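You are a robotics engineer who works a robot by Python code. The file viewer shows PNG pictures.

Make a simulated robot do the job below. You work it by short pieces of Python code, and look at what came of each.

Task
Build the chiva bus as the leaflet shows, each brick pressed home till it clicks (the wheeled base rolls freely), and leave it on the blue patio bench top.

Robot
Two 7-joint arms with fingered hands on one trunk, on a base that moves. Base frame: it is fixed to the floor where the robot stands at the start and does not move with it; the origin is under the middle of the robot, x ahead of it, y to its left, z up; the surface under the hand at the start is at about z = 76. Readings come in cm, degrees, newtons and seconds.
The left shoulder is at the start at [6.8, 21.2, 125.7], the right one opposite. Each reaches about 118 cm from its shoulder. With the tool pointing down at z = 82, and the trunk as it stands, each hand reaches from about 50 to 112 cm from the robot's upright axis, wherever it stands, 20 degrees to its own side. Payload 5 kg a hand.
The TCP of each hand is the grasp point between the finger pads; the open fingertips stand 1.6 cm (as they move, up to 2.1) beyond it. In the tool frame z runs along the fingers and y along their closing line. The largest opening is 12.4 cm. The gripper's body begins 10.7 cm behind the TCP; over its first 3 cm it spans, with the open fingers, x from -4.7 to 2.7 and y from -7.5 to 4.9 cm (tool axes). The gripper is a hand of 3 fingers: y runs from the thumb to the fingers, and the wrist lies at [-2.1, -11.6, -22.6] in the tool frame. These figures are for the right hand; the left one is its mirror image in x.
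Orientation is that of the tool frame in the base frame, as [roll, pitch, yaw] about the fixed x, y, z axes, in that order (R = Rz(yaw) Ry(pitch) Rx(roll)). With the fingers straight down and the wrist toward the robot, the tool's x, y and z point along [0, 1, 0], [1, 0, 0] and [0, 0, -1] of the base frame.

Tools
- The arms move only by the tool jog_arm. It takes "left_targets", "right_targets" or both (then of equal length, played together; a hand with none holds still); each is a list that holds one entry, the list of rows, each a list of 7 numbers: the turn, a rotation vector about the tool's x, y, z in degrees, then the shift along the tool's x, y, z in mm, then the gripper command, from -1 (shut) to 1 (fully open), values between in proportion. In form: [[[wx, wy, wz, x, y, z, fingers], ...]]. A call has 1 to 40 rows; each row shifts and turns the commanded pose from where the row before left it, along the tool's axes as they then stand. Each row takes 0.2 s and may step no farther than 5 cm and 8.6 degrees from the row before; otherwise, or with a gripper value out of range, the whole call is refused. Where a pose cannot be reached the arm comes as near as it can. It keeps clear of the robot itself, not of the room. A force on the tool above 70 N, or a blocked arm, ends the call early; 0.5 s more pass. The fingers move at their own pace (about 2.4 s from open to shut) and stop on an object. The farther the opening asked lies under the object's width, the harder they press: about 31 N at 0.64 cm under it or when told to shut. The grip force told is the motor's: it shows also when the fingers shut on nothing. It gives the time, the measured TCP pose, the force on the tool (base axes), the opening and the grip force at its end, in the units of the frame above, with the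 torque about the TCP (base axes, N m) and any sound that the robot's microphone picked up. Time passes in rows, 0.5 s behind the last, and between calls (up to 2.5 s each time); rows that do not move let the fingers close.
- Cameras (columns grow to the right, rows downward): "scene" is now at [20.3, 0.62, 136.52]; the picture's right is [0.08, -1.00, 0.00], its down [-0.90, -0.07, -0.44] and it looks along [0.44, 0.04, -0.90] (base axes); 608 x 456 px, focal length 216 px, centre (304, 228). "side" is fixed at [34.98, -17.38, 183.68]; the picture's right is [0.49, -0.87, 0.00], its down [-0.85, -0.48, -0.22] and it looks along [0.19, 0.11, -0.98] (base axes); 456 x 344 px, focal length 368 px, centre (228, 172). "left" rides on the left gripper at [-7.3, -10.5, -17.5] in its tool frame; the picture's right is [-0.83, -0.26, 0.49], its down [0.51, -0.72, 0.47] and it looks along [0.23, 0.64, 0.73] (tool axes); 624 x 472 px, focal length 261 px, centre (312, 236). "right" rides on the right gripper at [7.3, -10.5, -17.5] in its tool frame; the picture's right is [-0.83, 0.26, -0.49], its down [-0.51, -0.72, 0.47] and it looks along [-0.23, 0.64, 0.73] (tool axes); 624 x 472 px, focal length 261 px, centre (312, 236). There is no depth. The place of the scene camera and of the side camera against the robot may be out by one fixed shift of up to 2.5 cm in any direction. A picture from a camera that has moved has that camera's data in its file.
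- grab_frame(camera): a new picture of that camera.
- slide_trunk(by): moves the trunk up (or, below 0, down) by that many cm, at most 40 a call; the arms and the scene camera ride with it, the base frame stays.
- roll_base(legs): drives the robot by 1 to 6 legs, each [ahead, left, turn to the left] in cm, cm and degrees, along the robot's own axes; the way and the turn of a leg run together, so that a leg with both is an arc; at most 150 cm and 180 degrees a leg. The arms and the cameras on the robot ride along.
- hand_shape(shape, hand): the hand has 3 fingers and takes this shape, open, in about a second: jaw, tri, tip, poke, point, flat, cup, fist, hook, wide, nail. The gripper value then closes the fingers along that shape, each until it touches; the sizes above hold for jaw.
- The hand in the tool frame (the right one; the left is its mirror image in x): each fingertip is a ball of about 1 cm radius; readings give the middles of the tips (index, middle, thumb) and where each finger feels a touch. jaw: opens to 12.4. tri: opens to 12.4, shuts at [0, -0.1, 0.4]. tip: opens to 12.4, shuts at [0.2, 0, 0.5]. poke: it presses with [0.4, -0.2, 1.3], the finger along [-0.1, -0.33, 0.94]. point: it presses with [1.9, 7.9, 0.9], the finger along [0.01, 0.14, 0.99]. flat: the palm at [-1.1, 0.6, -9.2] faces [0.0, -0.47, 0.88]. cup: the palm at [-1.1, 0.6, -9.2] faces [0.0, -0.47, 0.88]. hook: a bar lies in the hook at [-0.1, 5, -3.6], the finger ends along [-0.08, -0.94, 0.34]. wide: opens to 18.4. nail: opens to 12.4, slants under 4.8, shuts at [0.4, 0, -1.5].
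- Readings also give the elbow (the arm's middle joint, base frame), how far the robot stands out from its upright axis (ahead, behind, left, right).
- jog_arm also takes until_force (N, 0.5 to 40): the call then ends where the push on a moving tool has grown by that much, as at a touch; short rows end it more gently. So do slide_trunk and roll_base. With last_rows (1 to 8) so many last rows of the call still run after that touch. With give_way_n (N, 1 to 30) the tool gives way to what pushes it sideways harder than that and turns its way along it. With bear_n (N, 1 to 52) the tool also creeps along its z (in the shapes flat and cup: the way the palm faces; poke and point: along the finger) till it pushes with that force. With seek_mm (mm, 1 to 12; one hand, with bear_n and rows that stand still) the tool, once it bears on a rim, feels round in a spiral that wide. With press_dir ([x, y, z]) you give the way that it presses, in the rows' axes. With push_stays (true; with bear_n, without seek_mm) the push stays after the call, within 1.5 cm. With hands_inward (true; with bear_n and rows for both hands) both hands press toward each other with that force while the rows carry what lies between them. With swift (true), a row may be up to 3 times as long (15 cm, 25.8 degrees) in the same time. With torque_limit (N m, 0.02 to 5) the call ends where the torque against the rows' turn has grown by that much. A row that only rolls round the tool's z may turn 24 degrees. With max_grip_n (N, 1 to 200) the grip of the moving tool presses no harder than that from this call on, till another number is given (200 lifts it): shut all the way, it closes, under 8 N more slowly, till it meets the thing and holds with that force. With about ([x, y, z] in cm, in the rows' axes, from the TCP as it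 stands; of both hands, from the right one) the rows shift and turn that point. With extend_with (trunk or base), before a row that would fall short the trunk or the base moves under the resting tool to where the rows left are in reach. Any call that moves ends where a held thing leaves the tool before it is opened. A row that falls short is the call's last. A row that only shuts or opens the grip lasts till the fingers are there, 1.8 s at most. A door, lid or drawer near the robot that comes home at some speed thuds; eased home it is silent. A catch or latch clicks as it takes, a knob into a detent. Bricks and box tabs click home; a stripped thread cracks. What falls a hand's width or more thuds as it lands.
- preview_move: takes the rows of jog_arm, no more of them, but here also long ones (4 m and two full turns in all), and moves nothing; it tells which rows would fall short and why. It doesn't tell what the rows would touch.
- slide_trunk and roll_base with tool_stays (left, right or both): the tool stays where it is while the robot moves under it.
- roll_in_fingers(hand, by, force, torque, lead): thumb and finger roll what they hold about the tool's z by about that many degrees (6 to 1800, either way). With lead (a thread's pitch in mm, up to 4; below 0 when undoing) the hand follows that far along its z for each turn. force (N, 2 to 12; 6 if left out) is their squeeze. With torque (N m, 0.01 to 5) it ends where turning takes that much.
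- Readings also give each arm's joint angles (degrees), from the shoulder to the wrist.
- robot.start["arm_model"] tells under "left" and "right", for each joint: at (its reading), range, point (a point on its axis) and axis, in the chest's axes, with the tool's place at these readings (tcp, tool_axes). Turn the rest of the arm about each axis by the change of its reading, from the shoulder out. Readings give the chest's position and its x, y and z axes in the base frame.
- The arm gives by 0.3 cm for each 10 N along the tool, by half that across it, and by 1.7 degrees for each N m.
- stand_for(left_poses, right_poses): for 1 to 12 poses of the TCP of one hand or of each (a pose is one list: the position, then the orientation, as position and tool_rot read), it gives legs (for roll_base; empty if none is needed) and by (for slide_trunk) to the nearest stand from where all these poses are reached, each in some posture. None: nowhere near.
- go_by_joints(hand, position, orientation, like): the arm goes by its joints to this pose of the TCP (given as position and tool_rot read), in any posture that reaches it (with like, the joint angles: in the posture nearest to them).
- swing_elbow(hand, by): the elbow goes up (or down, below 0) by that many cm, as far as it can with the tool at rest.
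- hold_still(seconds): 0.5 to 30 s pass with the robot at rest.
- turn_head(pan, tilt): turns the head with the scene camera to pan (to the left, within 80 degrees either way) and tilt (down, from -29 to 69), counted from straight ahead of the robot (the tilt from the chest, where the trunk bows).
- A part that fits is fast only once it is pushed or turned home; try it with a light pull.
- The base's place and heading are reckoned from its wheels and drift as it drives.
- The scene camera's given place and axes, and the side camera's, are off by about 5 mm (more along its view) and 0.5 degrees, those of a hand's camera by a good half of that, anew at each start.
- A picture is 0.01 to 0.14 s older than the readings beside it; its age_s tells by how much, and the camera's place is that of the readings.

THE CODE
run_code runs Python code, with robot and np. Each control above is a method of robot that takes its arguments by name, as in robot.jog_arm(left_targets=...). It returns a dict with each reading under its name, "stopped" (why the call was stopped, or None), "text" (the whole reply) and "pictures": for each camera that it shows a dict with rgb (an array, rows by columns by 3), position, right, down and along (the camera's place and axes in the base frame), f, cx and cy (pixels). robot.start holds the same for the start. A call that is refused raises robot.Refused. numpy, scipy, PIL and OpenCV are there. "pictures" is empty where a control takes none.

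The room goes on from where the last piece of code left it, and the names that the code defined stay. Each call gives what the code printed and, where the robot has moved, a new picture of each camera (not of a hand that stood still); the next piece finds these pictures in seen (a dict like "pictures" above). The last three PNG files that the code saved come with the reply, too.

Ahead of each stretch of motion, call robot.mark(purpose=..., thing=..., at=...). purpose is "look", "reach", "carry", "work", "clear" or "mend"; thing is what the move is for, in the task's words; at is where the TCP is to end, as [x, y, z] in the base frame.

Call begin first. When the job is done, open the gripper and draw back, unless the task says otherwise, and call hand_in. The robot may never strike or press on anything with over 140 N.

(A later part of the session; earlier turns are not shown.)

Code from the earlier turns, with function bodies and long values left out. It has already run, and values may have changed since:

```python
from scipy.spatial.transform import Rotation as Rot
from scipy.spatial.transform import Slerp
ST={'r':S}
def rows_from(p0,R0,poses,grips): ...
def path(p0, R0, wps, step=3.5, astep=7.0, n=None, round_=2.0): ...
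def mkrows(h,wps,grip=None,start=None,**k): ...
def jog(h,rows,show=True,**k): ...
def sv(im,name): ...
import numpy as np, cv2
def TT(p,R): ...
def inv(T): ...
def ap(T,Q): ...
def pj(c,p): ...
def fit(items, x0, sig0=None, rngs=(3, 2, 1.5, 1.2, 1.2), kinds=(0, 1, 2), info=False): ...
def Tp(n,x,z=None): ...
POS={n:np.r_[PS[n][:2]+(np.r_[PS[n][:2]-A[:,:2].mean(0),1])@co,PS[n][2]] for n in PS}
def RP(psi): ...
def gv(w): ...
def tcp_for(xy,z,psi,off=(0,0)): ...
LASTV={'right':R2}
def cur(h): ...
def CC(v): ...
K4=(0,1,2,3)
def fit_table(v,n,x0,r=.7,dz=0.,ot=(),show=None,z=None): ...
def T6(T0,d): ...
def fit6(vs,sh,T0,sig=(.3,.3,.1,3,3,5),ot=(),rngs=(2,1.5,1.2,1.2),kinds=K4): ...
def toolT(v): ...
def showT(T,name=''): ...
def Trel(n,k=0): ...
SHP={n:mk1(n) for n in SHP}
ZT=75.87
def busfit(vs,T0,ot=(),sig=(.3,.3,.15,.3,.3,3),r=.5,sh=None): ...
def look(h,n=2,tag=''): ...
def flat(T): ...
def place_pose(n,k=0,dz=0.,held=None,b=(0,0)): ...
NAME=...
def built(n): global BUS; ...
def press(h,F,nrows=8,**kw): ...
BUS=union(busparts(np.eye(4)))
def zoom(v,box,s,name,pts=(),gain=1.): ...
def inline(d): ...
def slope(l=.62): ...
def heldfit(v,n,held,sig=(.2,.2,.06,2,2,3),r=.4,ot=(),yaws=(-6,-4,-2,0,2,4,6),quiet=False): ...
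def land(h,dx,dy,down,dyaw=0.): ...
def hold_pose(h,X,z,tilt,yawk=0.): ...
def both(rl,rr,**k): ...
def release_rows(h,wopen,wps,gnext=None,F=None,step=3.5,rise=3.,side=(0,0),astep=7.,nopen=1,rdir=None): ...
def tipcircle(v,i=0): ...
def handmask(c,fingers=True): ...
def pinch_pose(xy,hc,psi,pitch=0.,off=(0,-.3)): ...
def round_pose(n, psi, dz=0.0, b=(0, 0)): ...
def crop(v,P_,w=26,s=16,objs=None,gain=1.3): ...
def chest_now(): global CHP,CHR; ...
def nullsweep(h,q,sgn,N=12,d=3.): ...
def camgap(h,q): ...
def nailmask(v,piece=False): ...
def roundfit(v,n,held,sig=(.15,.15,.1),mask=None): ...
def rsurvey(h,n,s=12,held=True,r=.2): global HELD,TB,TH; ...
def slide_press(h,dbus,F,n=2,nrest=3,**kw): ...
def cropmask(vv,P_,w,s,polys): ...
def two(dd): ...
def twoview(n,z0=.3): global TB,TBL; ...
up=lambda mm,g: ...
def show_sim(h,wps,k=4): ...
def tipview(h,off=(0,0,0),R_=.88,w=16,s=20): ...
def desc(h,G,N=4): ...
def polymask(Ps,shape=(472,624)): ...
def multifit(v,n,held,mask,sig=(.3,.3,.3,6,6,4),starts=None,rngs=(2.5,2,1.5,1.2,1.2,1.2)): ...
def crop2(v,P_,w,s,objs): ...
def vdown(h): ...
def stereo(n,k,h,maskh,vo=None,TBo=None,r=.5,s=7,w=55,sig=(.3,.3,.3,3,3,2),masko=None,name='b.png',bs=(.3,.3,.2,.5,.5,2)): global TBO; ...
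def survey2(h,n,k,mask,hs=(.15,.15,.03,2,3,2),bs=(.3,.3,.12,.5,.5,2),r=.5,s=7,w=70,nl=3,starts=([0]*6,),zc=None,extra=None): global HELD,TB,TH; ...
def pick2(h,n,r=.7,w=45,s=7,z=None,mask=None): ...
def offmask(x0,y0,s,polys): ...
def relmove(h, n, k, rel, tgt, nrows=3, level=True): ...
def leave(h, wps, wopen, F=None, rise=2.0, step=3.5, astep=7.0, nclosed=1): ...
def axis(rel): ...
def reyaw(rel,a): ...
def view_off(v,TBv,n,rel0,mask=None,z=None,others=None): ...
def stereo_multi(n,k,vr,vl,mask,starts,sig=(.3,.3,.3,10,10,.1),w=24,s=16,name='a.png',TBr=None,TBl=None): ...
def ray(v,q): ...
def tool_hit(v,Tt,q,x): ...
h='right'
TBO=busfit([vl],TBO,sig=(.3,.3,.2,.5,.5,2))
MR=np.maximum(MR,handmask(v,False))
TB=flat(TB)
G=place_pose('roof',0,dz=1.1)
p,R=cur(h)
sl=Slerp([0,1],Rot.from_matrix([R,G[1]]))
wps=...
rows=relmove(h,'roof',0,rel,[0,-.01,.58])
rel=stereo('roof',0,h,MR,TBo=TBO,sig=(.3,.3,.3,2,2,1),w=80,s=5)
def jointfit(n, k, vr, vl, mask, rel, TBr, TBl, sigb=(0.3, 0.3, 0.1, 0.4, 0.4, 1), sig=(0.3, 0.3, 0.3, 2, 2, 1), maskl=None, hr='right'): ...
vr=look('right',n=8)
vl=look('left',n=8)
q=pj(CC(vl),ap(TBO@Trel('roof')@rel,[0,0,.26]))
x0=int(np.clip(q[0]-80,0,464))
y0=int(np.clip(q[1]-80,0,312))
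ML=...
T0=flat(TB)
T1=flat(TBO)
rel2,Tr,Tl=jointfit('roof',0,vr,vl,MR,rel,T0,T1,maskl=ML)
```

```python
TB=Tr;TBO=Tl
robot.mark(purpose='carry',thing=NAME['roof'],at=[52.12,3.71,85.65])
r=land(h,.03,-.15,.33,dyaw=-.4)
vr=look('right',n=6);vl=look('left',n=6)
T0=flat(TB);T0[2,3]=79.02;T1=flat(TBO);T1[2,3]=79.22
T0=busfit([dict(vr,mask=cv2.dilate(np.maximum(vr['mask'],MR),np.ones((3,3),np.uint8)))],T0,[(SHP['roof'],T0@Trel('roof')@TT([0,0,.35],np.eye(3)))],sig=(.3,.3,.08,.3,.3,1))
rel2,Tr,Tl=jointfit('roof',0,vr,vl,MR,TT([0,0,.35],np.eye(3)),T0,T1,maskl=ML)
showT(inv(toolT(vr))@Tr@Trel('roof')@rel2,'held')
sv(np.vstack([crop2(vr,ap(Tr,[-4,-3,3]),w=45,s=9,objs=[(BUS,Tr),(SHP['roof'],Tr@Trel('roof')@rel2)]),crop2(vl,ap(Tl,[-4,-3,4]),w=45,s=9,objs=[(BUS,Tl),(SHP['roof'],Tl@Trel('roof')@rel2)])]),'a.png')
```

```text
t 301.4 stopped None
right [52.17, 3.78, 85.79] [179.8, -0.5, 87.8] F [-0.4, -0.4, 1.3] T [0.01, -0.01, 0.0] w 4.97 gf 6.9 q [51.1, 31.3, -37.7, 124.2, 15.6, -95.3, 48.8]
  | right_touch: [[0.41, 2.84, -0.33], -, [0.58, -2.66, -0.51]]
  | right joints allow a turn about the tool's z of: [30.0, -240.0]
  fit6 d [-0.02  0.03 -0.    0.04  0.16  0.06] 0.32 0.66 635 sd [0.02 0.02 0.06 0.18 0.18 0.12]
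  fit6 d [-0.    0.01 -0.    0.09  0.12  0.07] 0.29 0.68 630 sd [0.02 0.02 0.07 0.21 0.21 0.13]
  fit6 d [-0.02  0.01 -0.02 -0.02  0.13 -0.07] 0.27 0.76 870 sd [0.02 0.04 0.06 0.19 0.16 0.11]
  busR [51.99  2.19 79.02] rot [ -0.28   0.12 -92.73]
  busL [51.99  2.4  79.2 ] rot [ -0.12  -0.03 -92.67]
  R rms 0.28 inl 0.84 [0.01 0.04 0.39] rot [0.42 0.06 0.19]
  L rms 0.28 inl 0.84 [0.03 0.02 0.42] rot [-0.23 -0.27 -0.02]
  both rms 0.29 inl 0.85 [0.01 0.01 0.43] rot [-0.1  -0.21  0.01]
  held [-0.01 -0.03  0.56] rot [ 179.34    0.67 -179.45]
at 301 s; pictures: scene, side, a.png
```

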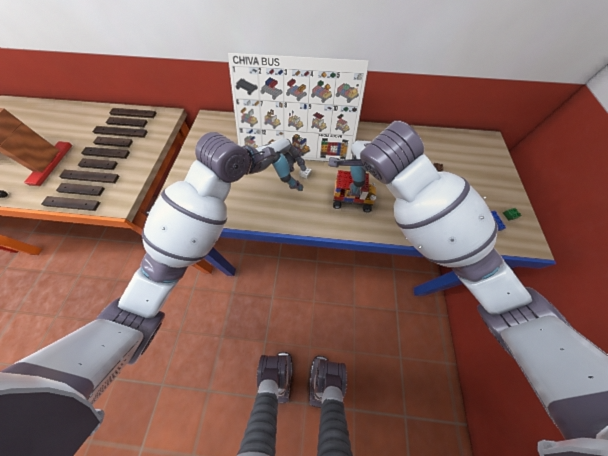

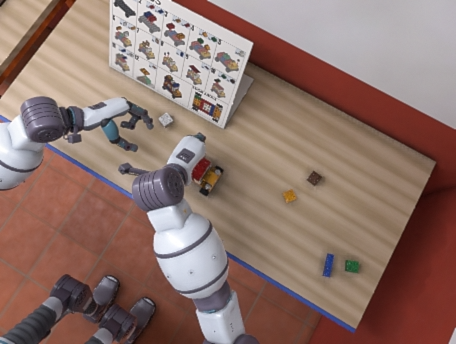

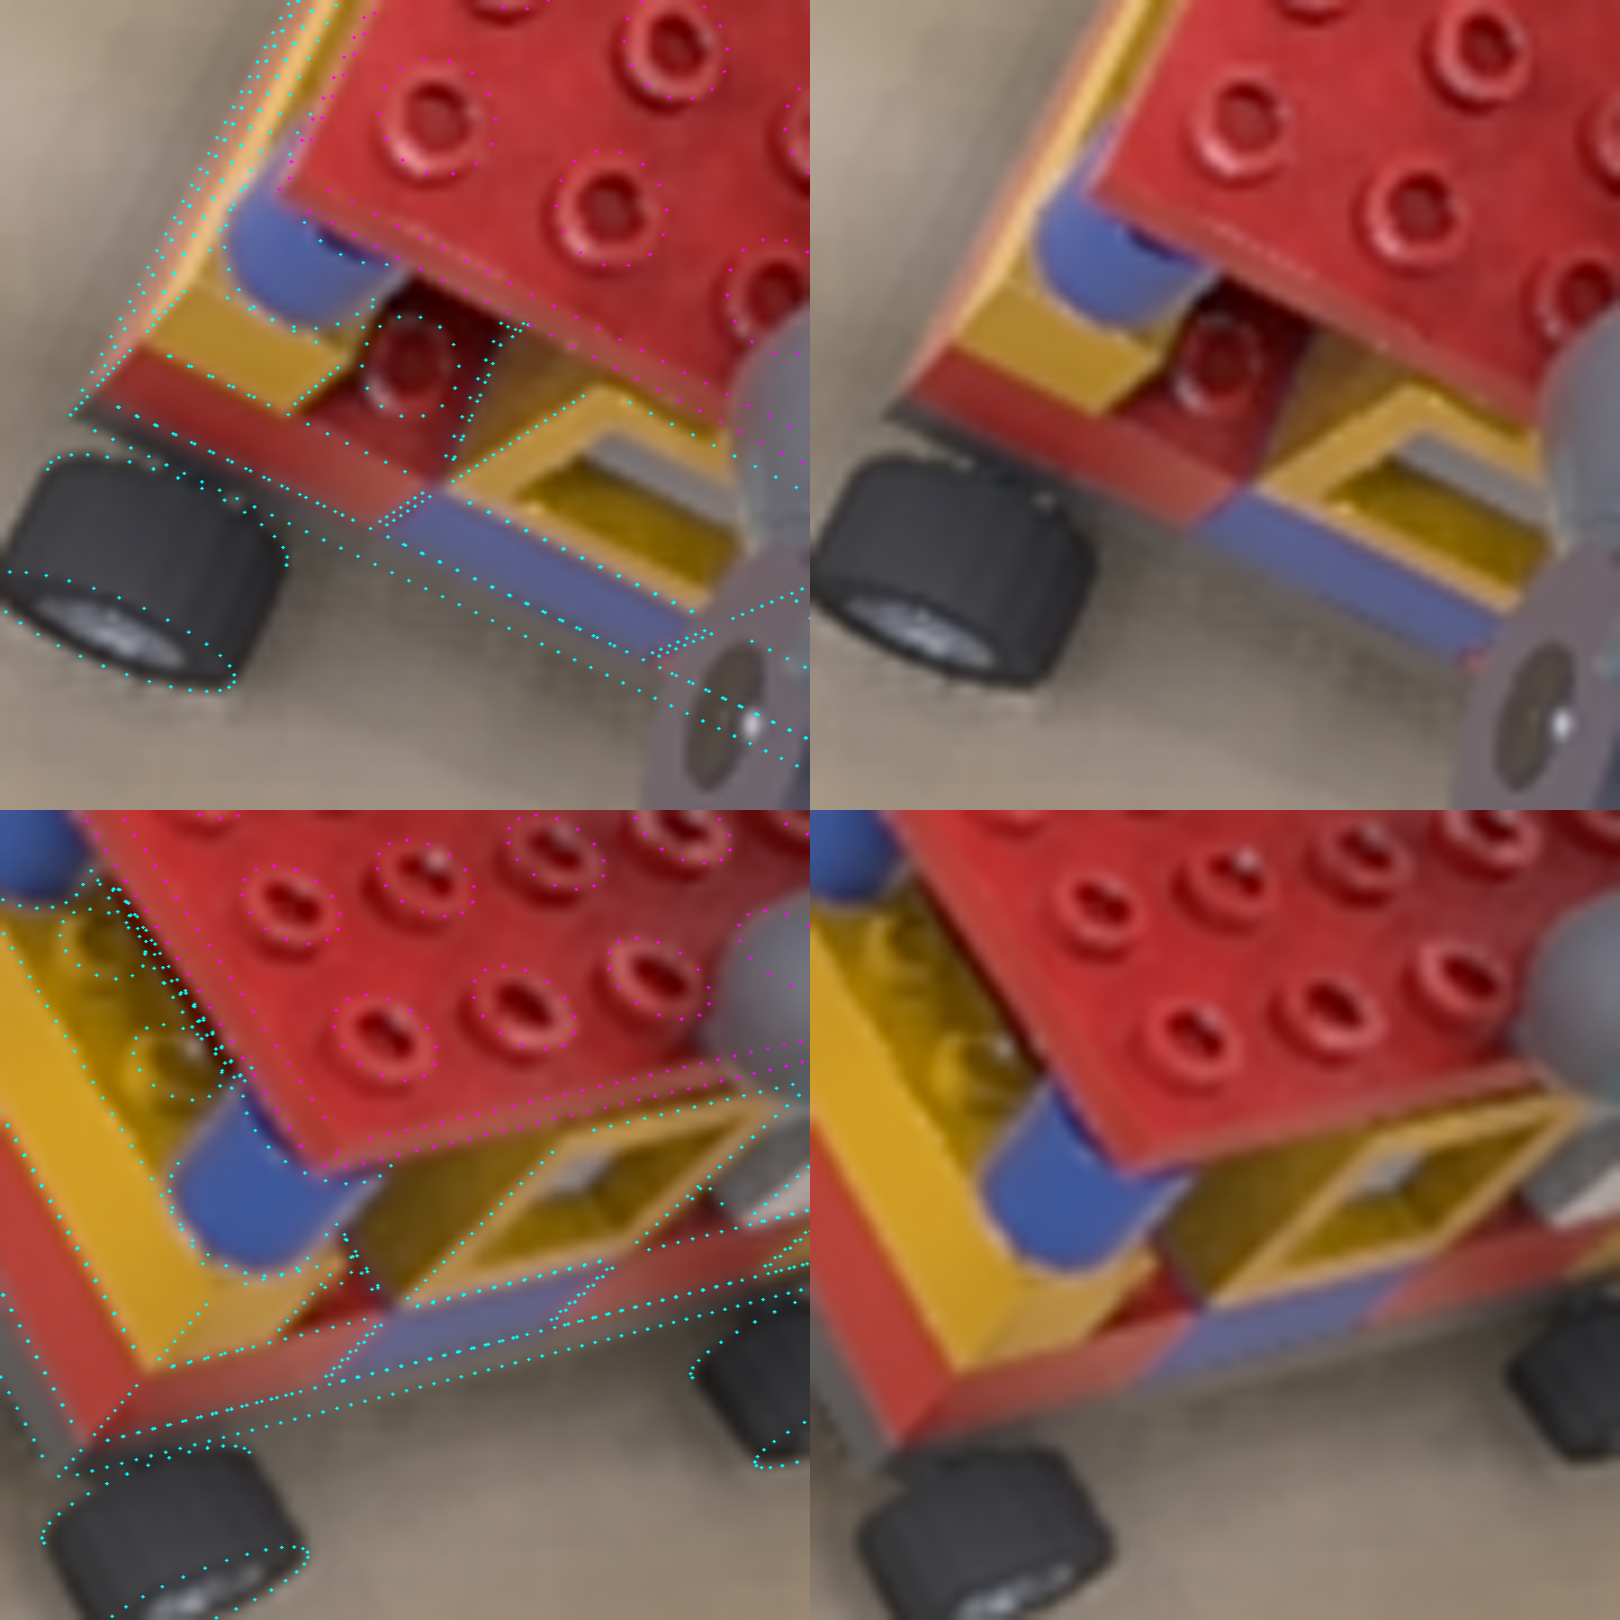

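```python
TB=Tr;TBO=Tl
robot.mark(purpose='work',thing=NAME['roof'],at=[52.15,3.75,85.2])
ok=press('right',15,7,press_dir=vdown('right'));print(ST['r']['right_fingertips'])
def roofcheck(z=.25,mask=None):
    global Tr,Tl,rel2
    mask=MR if mask is None else mask
    vr=look('right',n=4);vl=look('left',n=4)
    T0=flat(TB);T0[2,3]=79.02;T1=flat(TBO);T1[2,3]=79.22
    T0=busfit([dict(vr,mask=cv2.dilate(np.maximum(vr['mask'],mask),np.ones((3,3),np.uint8)))],T0,[(SHP['roof'],T0@Trel('roof')@TT([0,0,z],np.eye(3)))],sig=(.3,.3,.15,.3,.3,1))
    rel2,Tr,Tl=jointfit('roof',0,vr,vl,mask,TT([0,0,z],np.eye(3)),T0,T1,maskl=ML)
    showT(inv(toolT(vr))@Tr@Trel('roof')@rel2,'held')
    sv(np.vstack([crop2(vr,ap(Tr,[-2,-1,5]),w=80,s=5,objs=[(BUS,Tr),(SHP['roof'],Tr@Trel('roof')@rel2)]),crop2(vl,ap(Tl,[-2,-1,5]),w=80,s=5,objs=[(BUS,Tl),(SHP['roof'],Tl@Trel('roof')@rel2)])]),'a.png')
roofcheck()
```

```text
t 303.1 stopped None
right [52.18, 3.66, 85.49] [179.2, -0.8, 87.7] F [-1.0, 0.7, 14.6] T [0.02, -0.12, 0.03] w 4.64 gf 5.7 q [50.6, 31.4, -37.7, 124.1, 15.1, -94.3, 48.9]
  | right_touch: [[0.5, 2.91, -0.37], -, [0.36, -2.79, -0.53]]
  | right joints allow a turn about the tool's z of: [30.0, -240.0]
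no click
[[0.36, 3.42, -1.35], [-1.3, -0.28, -7.11], [0.13, -3.36, -1.62]]
  fit6 d [-0.03  0.03 -0.01  0.08  0.21  0.01] 0.31 0.67 615 sd [0.02 0.02 0.07 0.18 0.19 0.12]
  fit6 d [-0.    0.01  0.    0.12  0.16  0.1 ] 0.27 0.68 624 sd [0.02 0.02 0.07 0.21 0.21 0.13]
  fit6 d [ 0.11  0.01  0.   -0.03  0.08 -0.1 ] 0.25 0.78 867 sd [0.02 0.04 0.06 0.19 0.16 0.11]
  busR [52.01  2.13 79.01] rot [ -0.38   0.19 -92.63]
  busL [52.1   2.41 79.22] rot [ -0.08  -0.03 -92.77]
  R rms 0.26 inl 0.87 [0.02 0.03 0.3 ] rot [ 0.41 -0.48 -0.15]
  L rms 0.29 inl 0.83 [0.02 0.02 0.34] rot [-0.49 -0.75 -0.03]
  both rms 0.29 inl 0.83 [0.02 0.01 0.34] rot [-0.25 -0.7  -0.12]
  held [ 0.   -0.03  0.35] rot [ 178.59    1.32 -179.48]
at 303 s; pictures: scene, right, side, a.png
```

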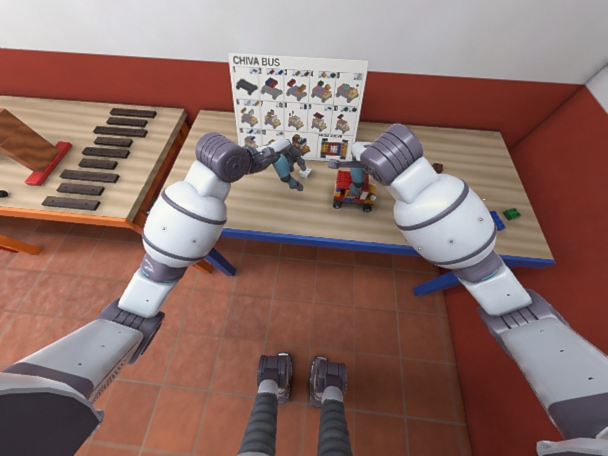

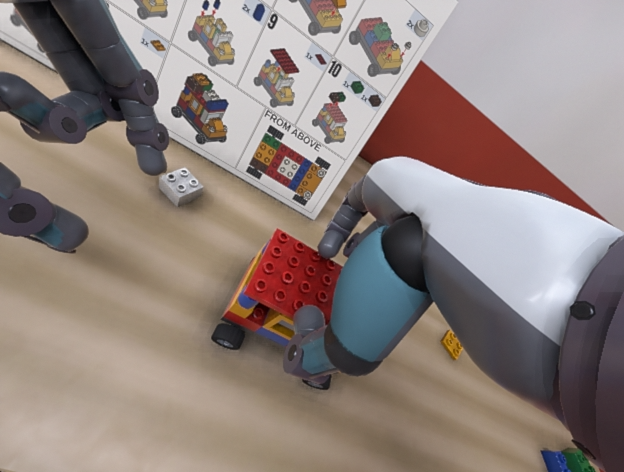

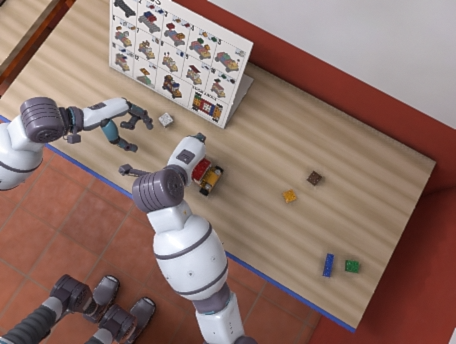

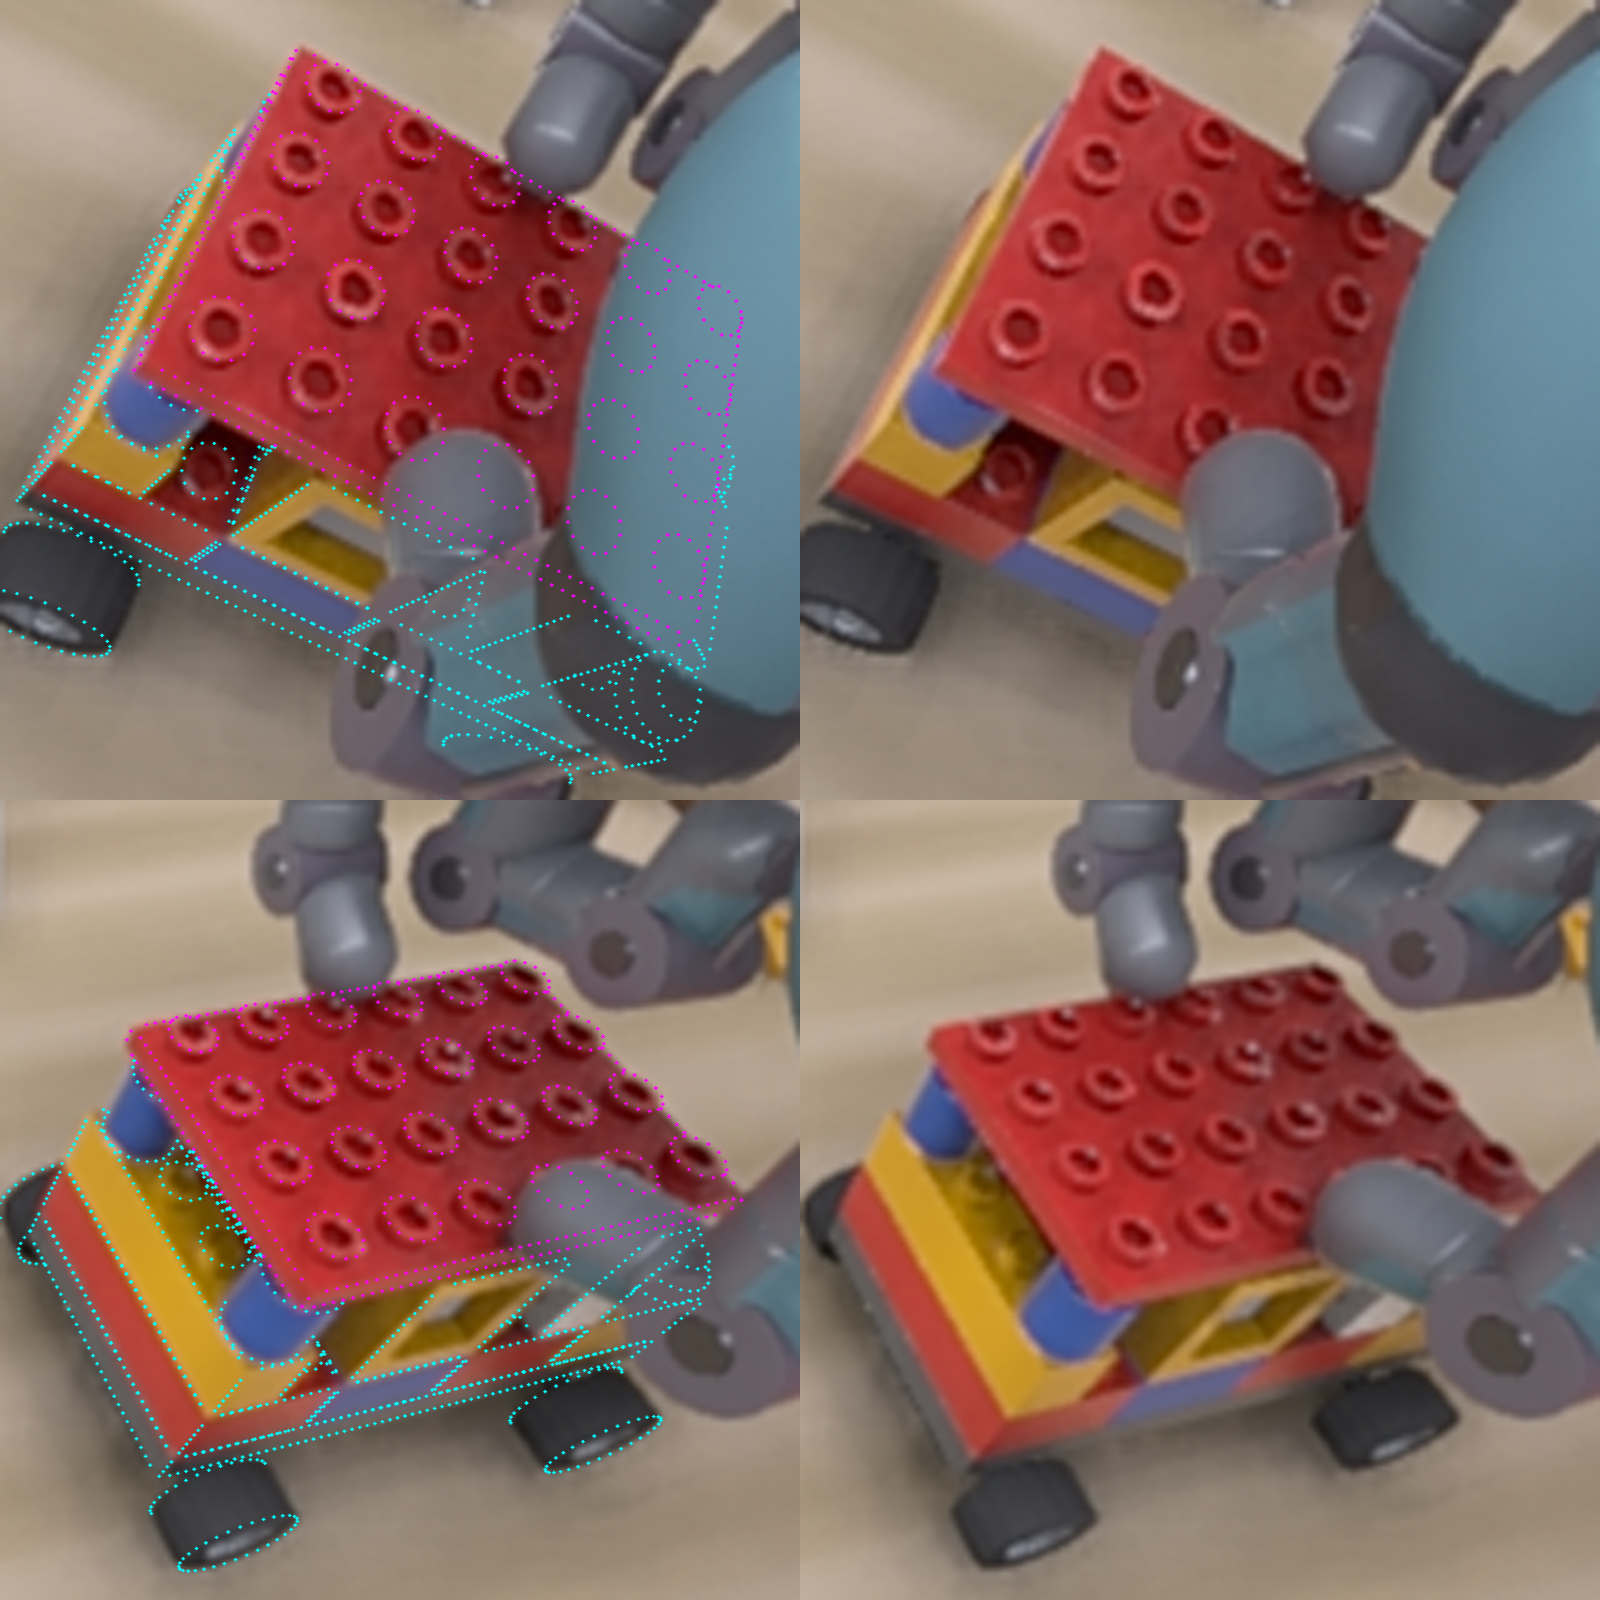

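```python
TB=Tr;TBO=Tl
robot.mark(purpose='work',thing=NAME['roof'],at=[52.15,3.7,85.0])
ok=press('right',36,9,press_dir=vdown('right'));print(ST['r']['right_fingertips'])
roofcheck(z=.1)
```

```text
t 305.1 stopped None
right [52.06, 3.81, 85.05] [178.6, -1.0, 87.6] F [-4.5, -0.5, 35.1] T [0.12, -0.12, -0.07] w 4.73 gf 6.3 q [49.9, 31.4, -37.7, 123.9, 14.4, -93.2, 49.0]
  | right_touch: [[0.69, 3.0, -0.55], -, [0.08, -2.62, -0.77]]
  | right joints allow a turn about the tool's z of: [80.0, -240.0]
  | heard: click
CLICK
[[0.32, 3.45, -1.56], [-1.3, -0.28, -7.11], [0.21, -3.38, -1.66]]
  fit6 d [-0.01 -0.01 -0.02 -0.    0.1  -0.13] 0.32 0.65 621 sd [0.02 0.02 0.07 0.17 0.2  0.12]
  fit6 d [-0.    0.   -0.    0.04  0.06  0.02] 0.29 0.66 613 sd [0.02 0.02 0.07 0.2  0.21 0.13]
  fit6 d [-0.12  0.07 -0.03  0.1   0.22  0.  ] 0.25 0.77 843 sd [0.02 0.04 0.06 0.19 0.17 0.12]
  busR [52.07  2.27 79.  ] rot [ -0.17   0.03 -92.74]
  busL [51.99  2.48 79.19] rot [ -0.22   0.09 -92.77]
  R rms 0.27 inl 0.87 [0.02 0.04 0.03] rot [ 0.55 -0.12 -0.  ]
  L rms 0.29 inl 0.84 [-0.01 -0.    0.07] rot [-0.21 -0.32  0.  ]
  both rms 0.29 inl 0.83 [0.01 0.02 0.05] rot [ 0.08 -0.25 -0.02]
  held [0.01 0.04 0.22] rot [ 178.52    1.23 -179.45]
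at 305 s; pictures: scene, right, side, a.png
```

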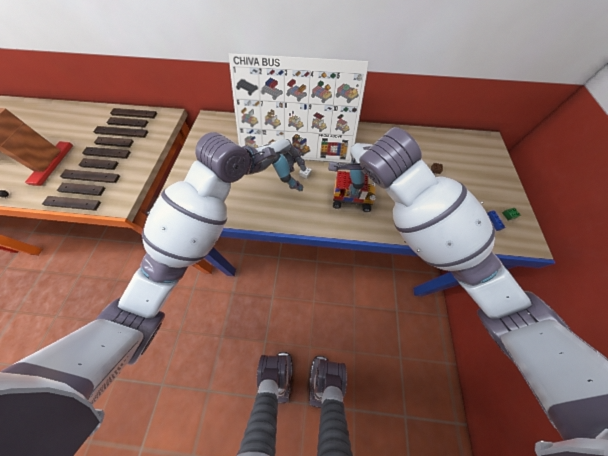

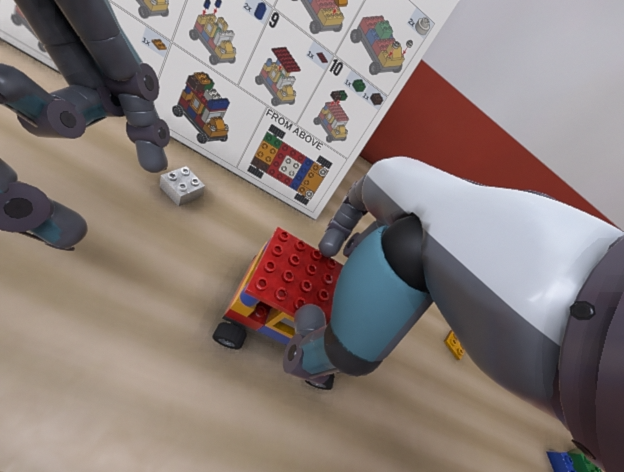

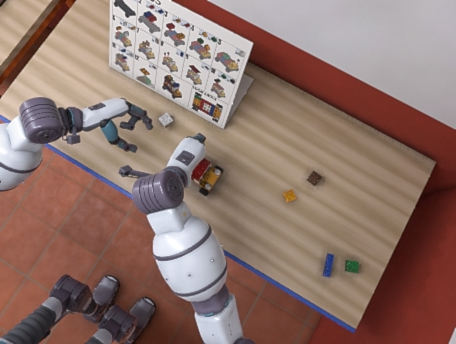

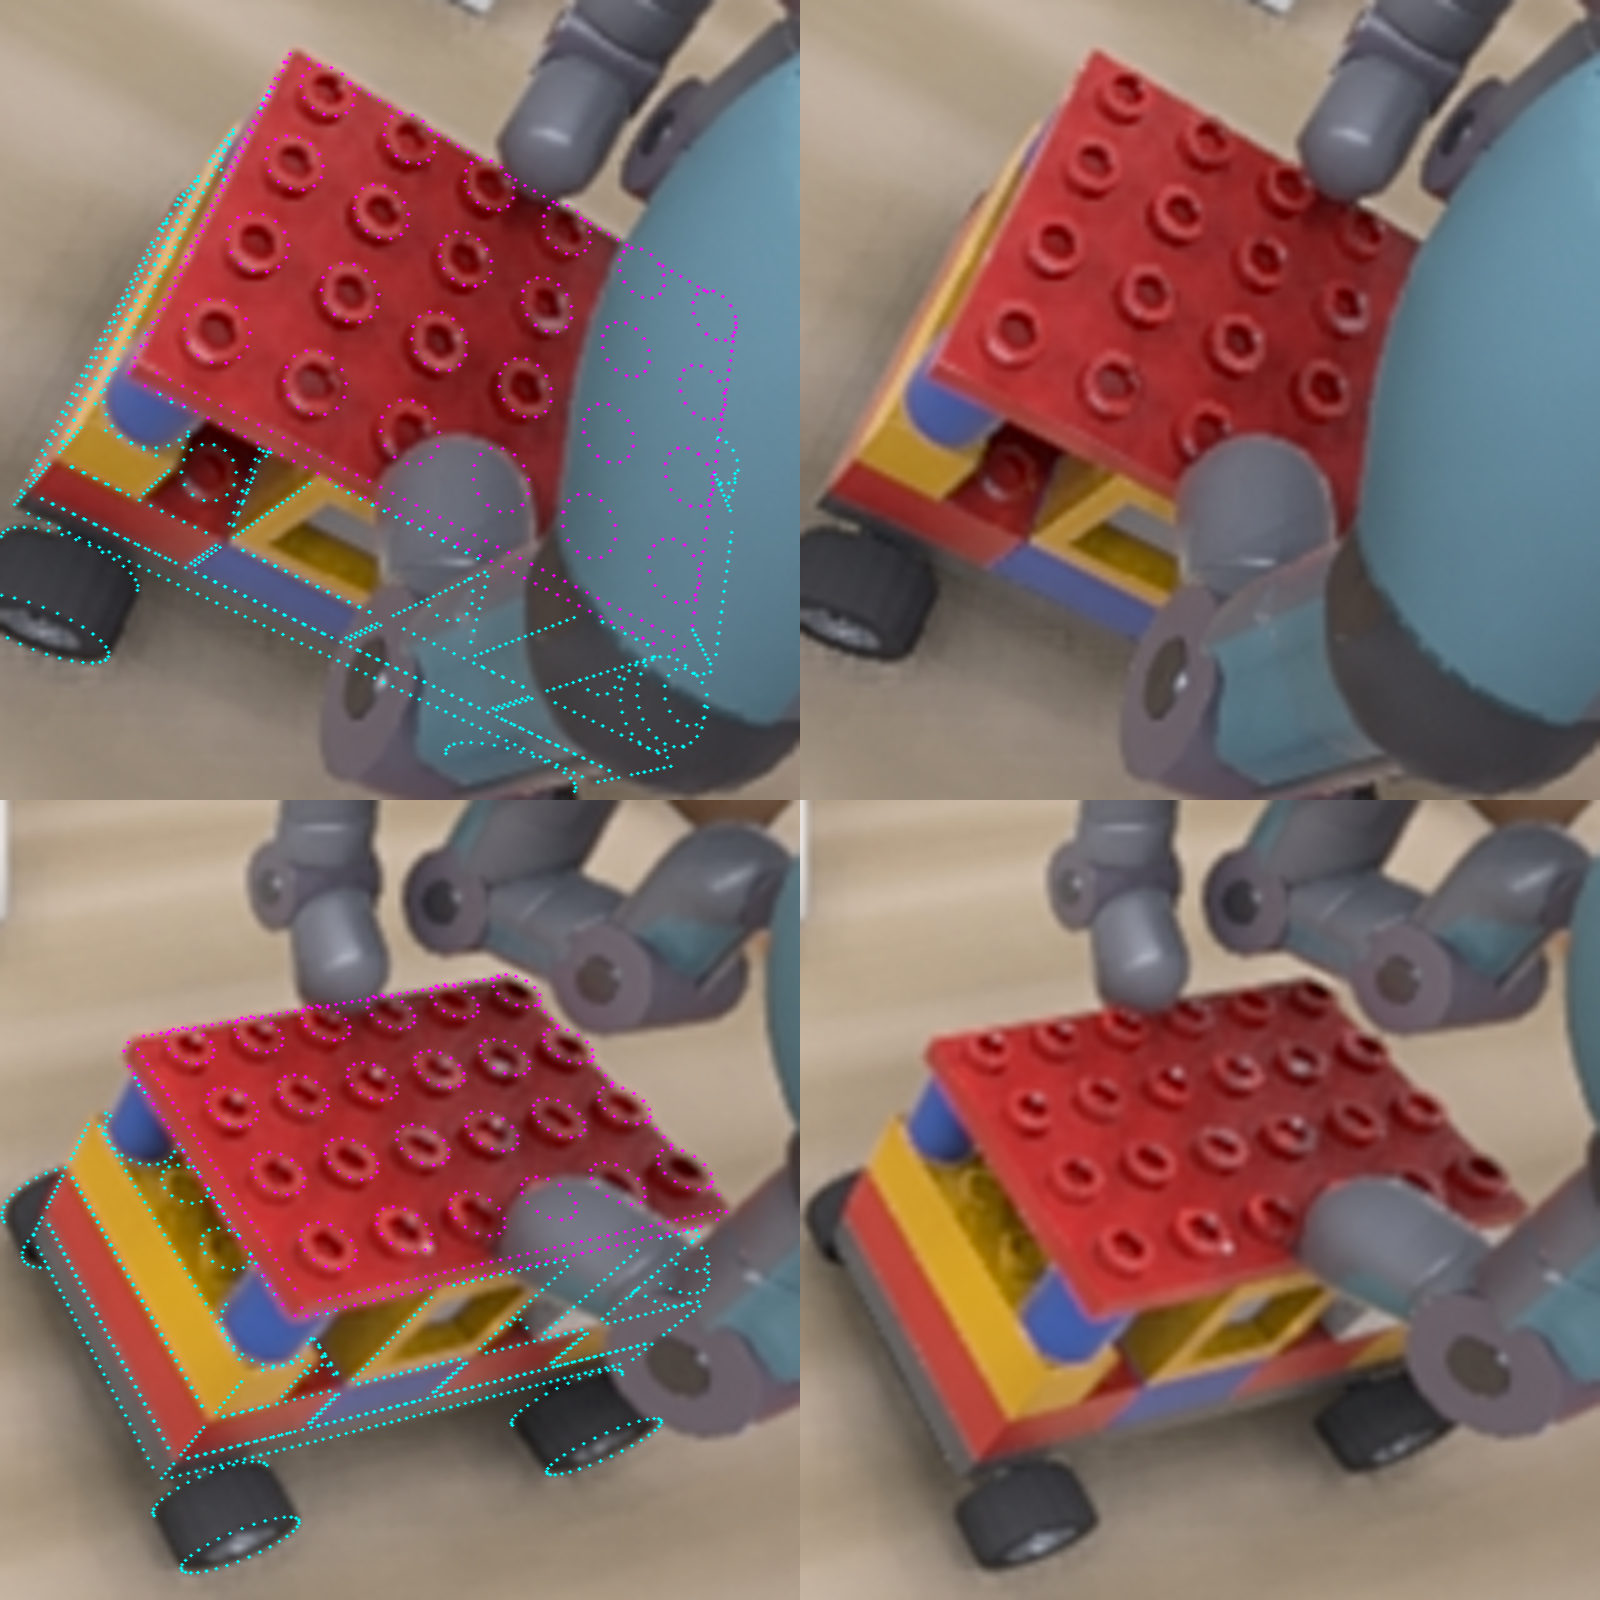

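```python
built('roof');TB=Tr;TBO=Tl
psi=POS['green2'][2]+90
H=tcp_for(POS['green2'][:2],79.0,psi,off=(0.33,-0.33));p,R=cur(h);R0=RP(-2.8)
wps=[(p+[0,0,3],R),(np.array([51.5,-20,87.5]),RP(8)),(H[0]+[0,3,2],H[1]),H]
show_sim(h,wps,k=6)
up=lambda d:[float(a) for a in R.T@[0,0,d]]
p1=p+[0,0,.5];ps=path(p1,R,wps,step=4.4,astep=7)
rows=[[0,0,0,*up(11),-1],[0,0,0,*up(4),gv(5.3)]]+rows_from(p1,R,ps,[gv(5.3)]*3+[gv(4.5)]*(len(ps)-3))
print(np.round(rows,1));print(robot.preview_move(right_targets=[rows])['text'])
```

```text
[ 51.  31. -37. 125.  15. -95.  49.] 0.0 elb [ 15.6 -29.7  89.1] wr [ 40.1   1.7 108.5] 9.3
[ 45.  46. -26. 126.  30. -85.  40.] 0.0 elb [  9.7 -40.   94.5] wr [ 40.1 -11.8 110.1] 9.7
[ 34.  61. -14. 120.  48. -66.  25.] 0.0 elb [  1.9 -48.4 103. ] wr [ 40.3 -27.2 109.3] 10.2
[ 21.  72.  -5. 106.  69. -48.   1.] 0.0 elb [ -2.6 -52.2 110.6] wr [ 40.4 -42.5 105.8] 10.7
[ 20.  71.  -3.  88.  88. -47. -29.] 0.0 elb [ -2.9 -51.9 109.9] wr [ 40.5 -55.6 101.6] 10.6
[ 20.  71.  -3.  88.  88. -47. -29.] 0.0 elb [ -2.9 -51.9 109.9] wr [ 40.5 -55.6 101.6] 10.6
[[  0.    0.    0.    0.2   0.3 -11.   -1. ]
 [  0.    0.    0.    0.1   0.1  -4.   -0.1]
 [ -0.    0.   -0.    0.4   0.6 -24.4  -0.1]
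 [  0.2  -0.1  -1.7 -40.2   0.5  -0.3  -0.1]
 [  0.3  -0.1  -1.7 -40.7  -0.8   0.3  -0.1]
 [  0.3  -0.1  -1.7 -40.7  -2.    0.4  -0.3]
 [  0.3  -0.1  -1.7 -40.6  -3.2   0.6  -0.3]
 [  0.3  -0.1  -1.7 -40.5  -4.5   0.7  -0.3]
 [  0.2  -0.1  -1.8 -40.2  -5.7   2.   -0.3]
 [  0.    0.   -1.9 -38.9  -7.1   9.7  -0.3]
 [  0.    0.   -1.9 -38.7  -8.4   9.7  -0.3]
 [  0.    0.   -1.9 -38.4  -9.7   9.7  -0.3]
 [  0.    0.   -1.9 -38.  -10.9   9.7  -0.3]
 [  0.    0.   -1.9 -37.6 -12.2   9.7  -0.3]
 [  0.    0.   -1.9 -37.2 -13.4   9.7  -0.3]
 [  0.    0.   -1.1 -34.7 -13.2  15.3  -0.3]
 [  0.    0.    0.  -14.3  -5.4  10.2  -0.3]]
every row is in reach
right fingertips at the last pose, as now bent (base frame): [[53.5, -48.1, 79.9], [50.6, -50.9, 85.6], [47.0, -50.6, 80.2]]
at 305 s; pictures: scene, side
```

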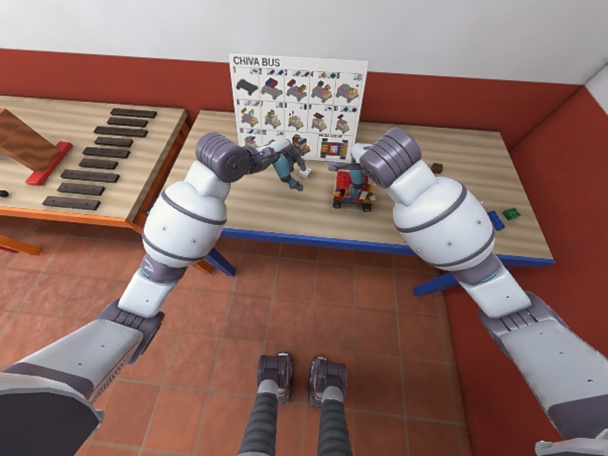

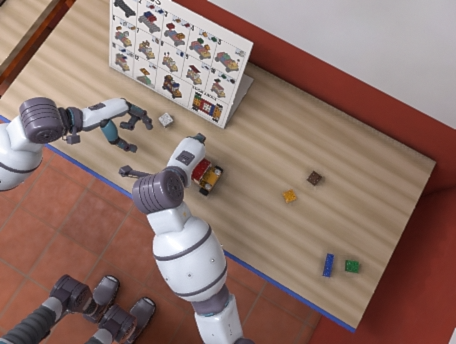

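```python
rows[0]=[0,0,0,*up(12.5),-1]
rows=rows[:2]+rows_from(p1,R,[(p1+[0,0,1.2],R)]+ps,[gv(5.3)]*4+[gv(4.5)]*(len(ps)-3))
robot.mark(purpose='reach',thing=NAME['green2'],at=[float(a) for a in H[0]])
r=jog(h,rows+[[0,0,0,0,0,0,gv(4.5)]]);print(r['right_elbow'],r['right_fingertips'])
im=pick2(h,'green2',w=50,s=7);sv(im,'a.png')
v=LASTV[h];POS['blue14']=fit_table(v,'blue14',POS['blue14'],r=.7,z=ZT)
vl=look('left',n=4);TBO=busfit([vl],TBO,sig=(.3,.3,.2,.5,.5,2));showT(TBO,'left bus')
sv(crop2(vl,ap(TBO,[-1,0,4]),w=85,s=5,objs=[(BUS,TBO)]),'b.png')
```

```text
t 309.2 stopped None
right [50.27, -49.65, 78.75] [-178.8, -0.4, 110.6] F [0.2, -0.2, -0.2] T [0.01, 0.01, -0.01] w 4.61 gf 0.0 q [21.0, 70.0, -3.3, 87.7, 87.1, -49.4, -28.9]
  | right joints allow a turn about the tool's z of: [130.0, -150.0]
[-2.73, -51.65, 109.2] [[0.33, 3.39, -1.5], [-1.38, -0.43, -5.74], [0.21, -3.38, -1.66]]
  green2 [ 50.12 -49.24 -68.9 ] 0.25 0.89 190
  in tool [0.42 0.07 2.89] rot [-178.71    0.41  179.72]
  blue14 [ 47.18 -43.43 -75.7 ] 0.28 0.87 227
  fit6 d [-0.06  0.12  0.11 -0.06 -0.01  0.05] 0.29 0.81 1716 sd [0.01 0.03 0.02 0.11 0.09 0.08]
  left bus [51.99  2.42 79.29] rot [ -0.21   0.03 -92.72]
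at 309 s; pictures: scene, right, side, a.png, b.png
```

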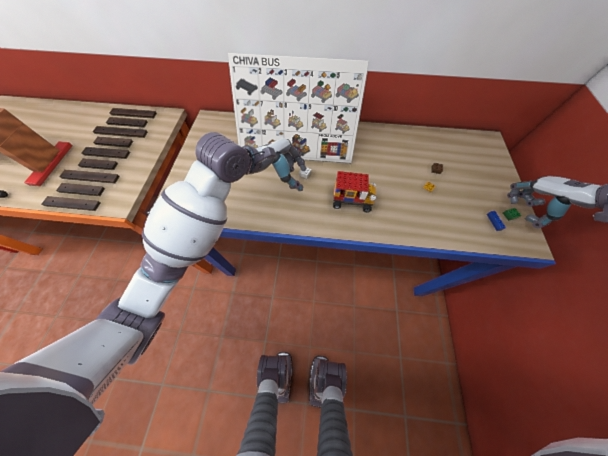

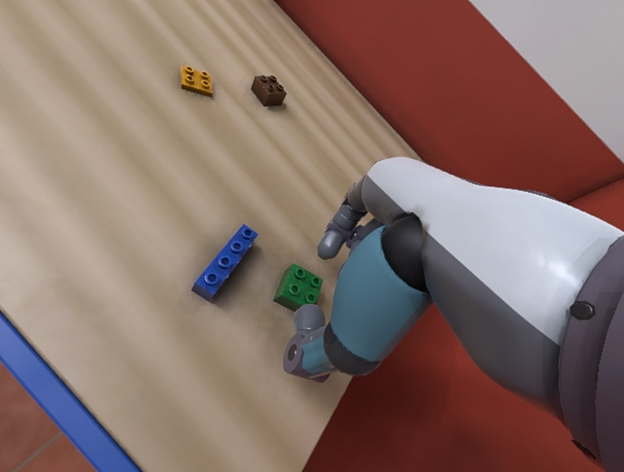

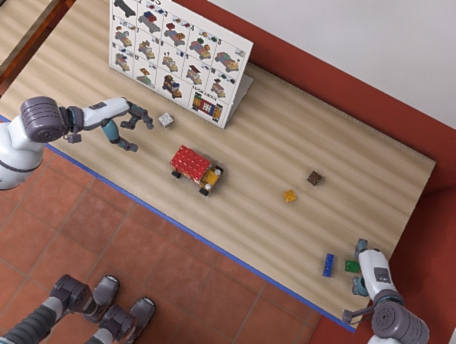

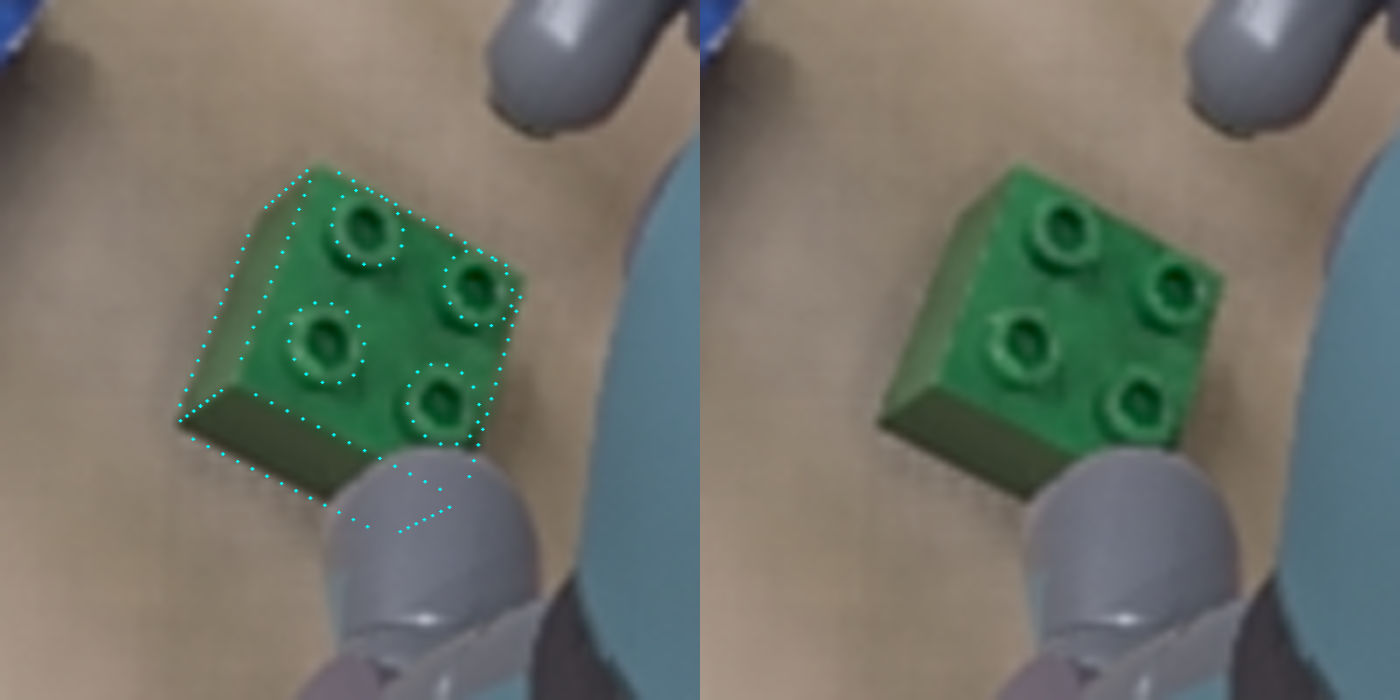

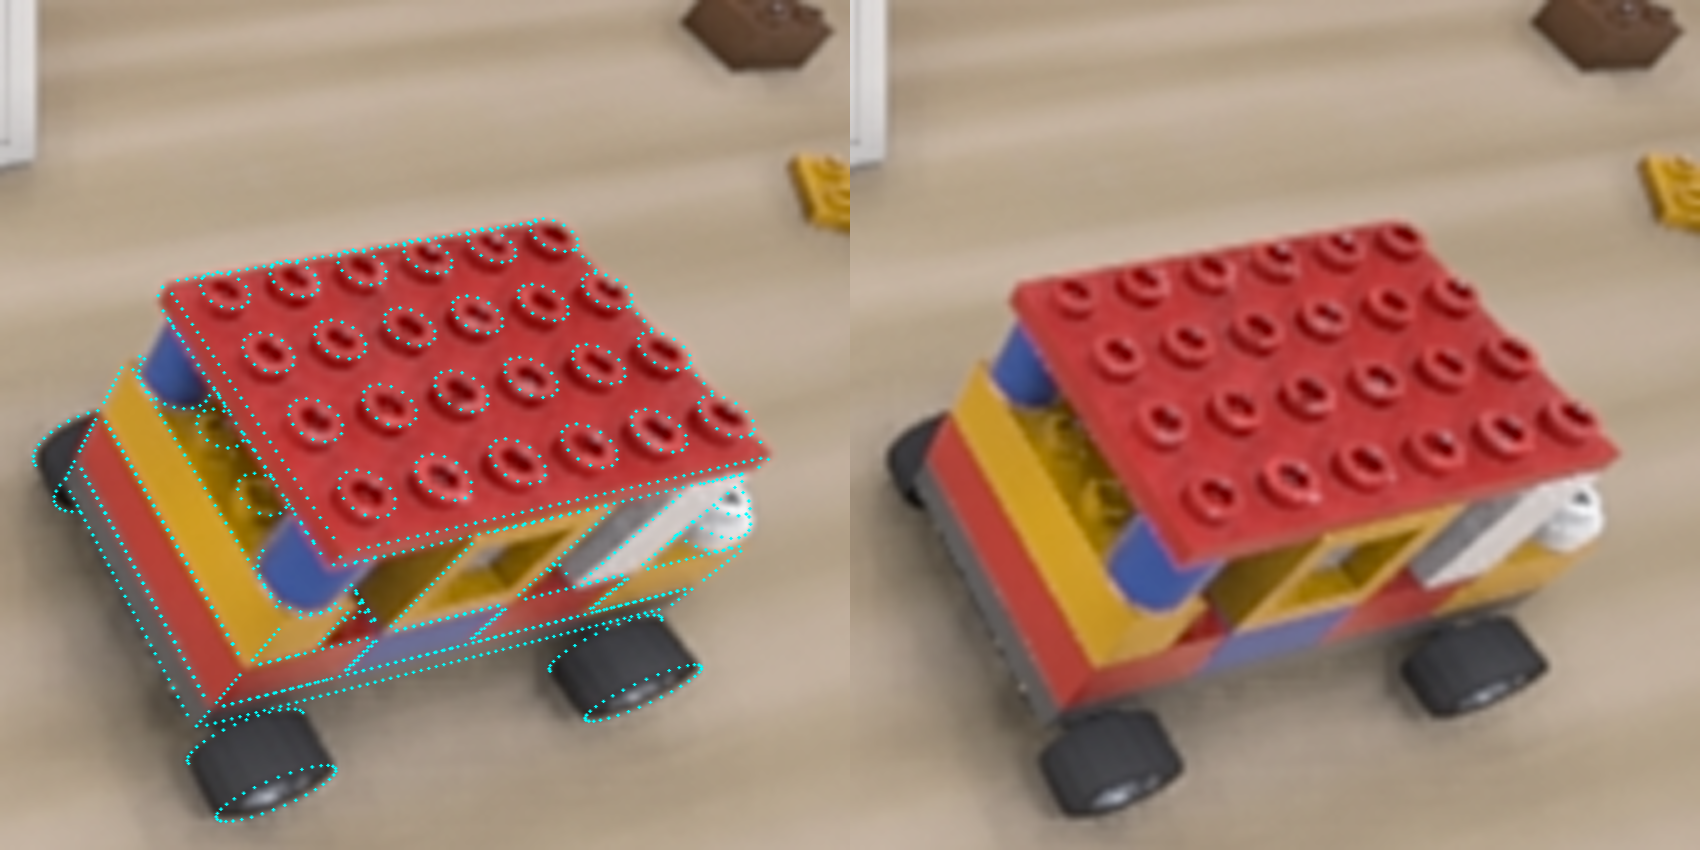

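```python
psi=POS['green2'][2]+90
G=tcp_for(POS['green2'][:2],76.68,psi,off=(0.31,-0.25))
robot.mark(purpose='reach',thing=NAME['green2'],at=[float(a) for a in G[0]])
rows=desc(h,G,4)+[[0,0,0,0,0,0,-1]]*2
r=jog(h,rows,max_grip_n=15);print(r['right_fingertips'])
v=look(h,n=3);H0=inv(toolT(v))@Tp('green2',POS['green2'],ZT);showT(H0,'expected')
sv(zoom(v,(270,235,370,335),9,None,gain=1.3),'b.png')
T=multifit(v,'green2',H0,v['mask'],sig=(.25,.25,.1,2,2,4),starts=([0]*6,[0,0,0,0,0,4],[0,0,0,0,0,-4]));HELD=inv(toolT(v))@T
sv(crop2(v,ap(T,[0,0,1]),45,7,[(SHP['green2'],T)]),'a.png')
```

```text
t 312.0 stopped None
right [50.57, -49.38, 76.88] [179.8, 0.2, 110.6] F [0.1, 0.7, 2.5] T [-0.01, 0.03, -0.04] w 2.41 gf 15.2 q [20.9, 68.0, -3.7, 86.8, 86.3, -47.3, -30.5]
  | right_touch: [[0.06, 1.41, -0.87], -, [0.05, -1.7, -0.9]]
  | right joints allow a turn about the tool's z of: [130.0, -150.0]
[[0.47, 2.16, -1.37], [-1.19, -0.42, -6.54], [0.33, -2.5, -1.61]]
  expected [ 0.26 -0.32  0.98] rot [179.92  -0.19 179.67]
  s 3.9 rms 0.25 inl 0.91 [ 0.31 -0.23  0.98] rot [-179.53   -0.05  179.48]
  s 3.9 rms 0.24 inl 0.90 [ 0.31 -0.24  0.98] rot [-179.61   -0.07  179.66]
  s 3.9 rms 0.25 inl 0.91 [ 0.31 -0.24  0.98] rot [-179.63   -0.06  179.83]
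at 312 s; pictures: scene, right, side, b.png, a.png
```

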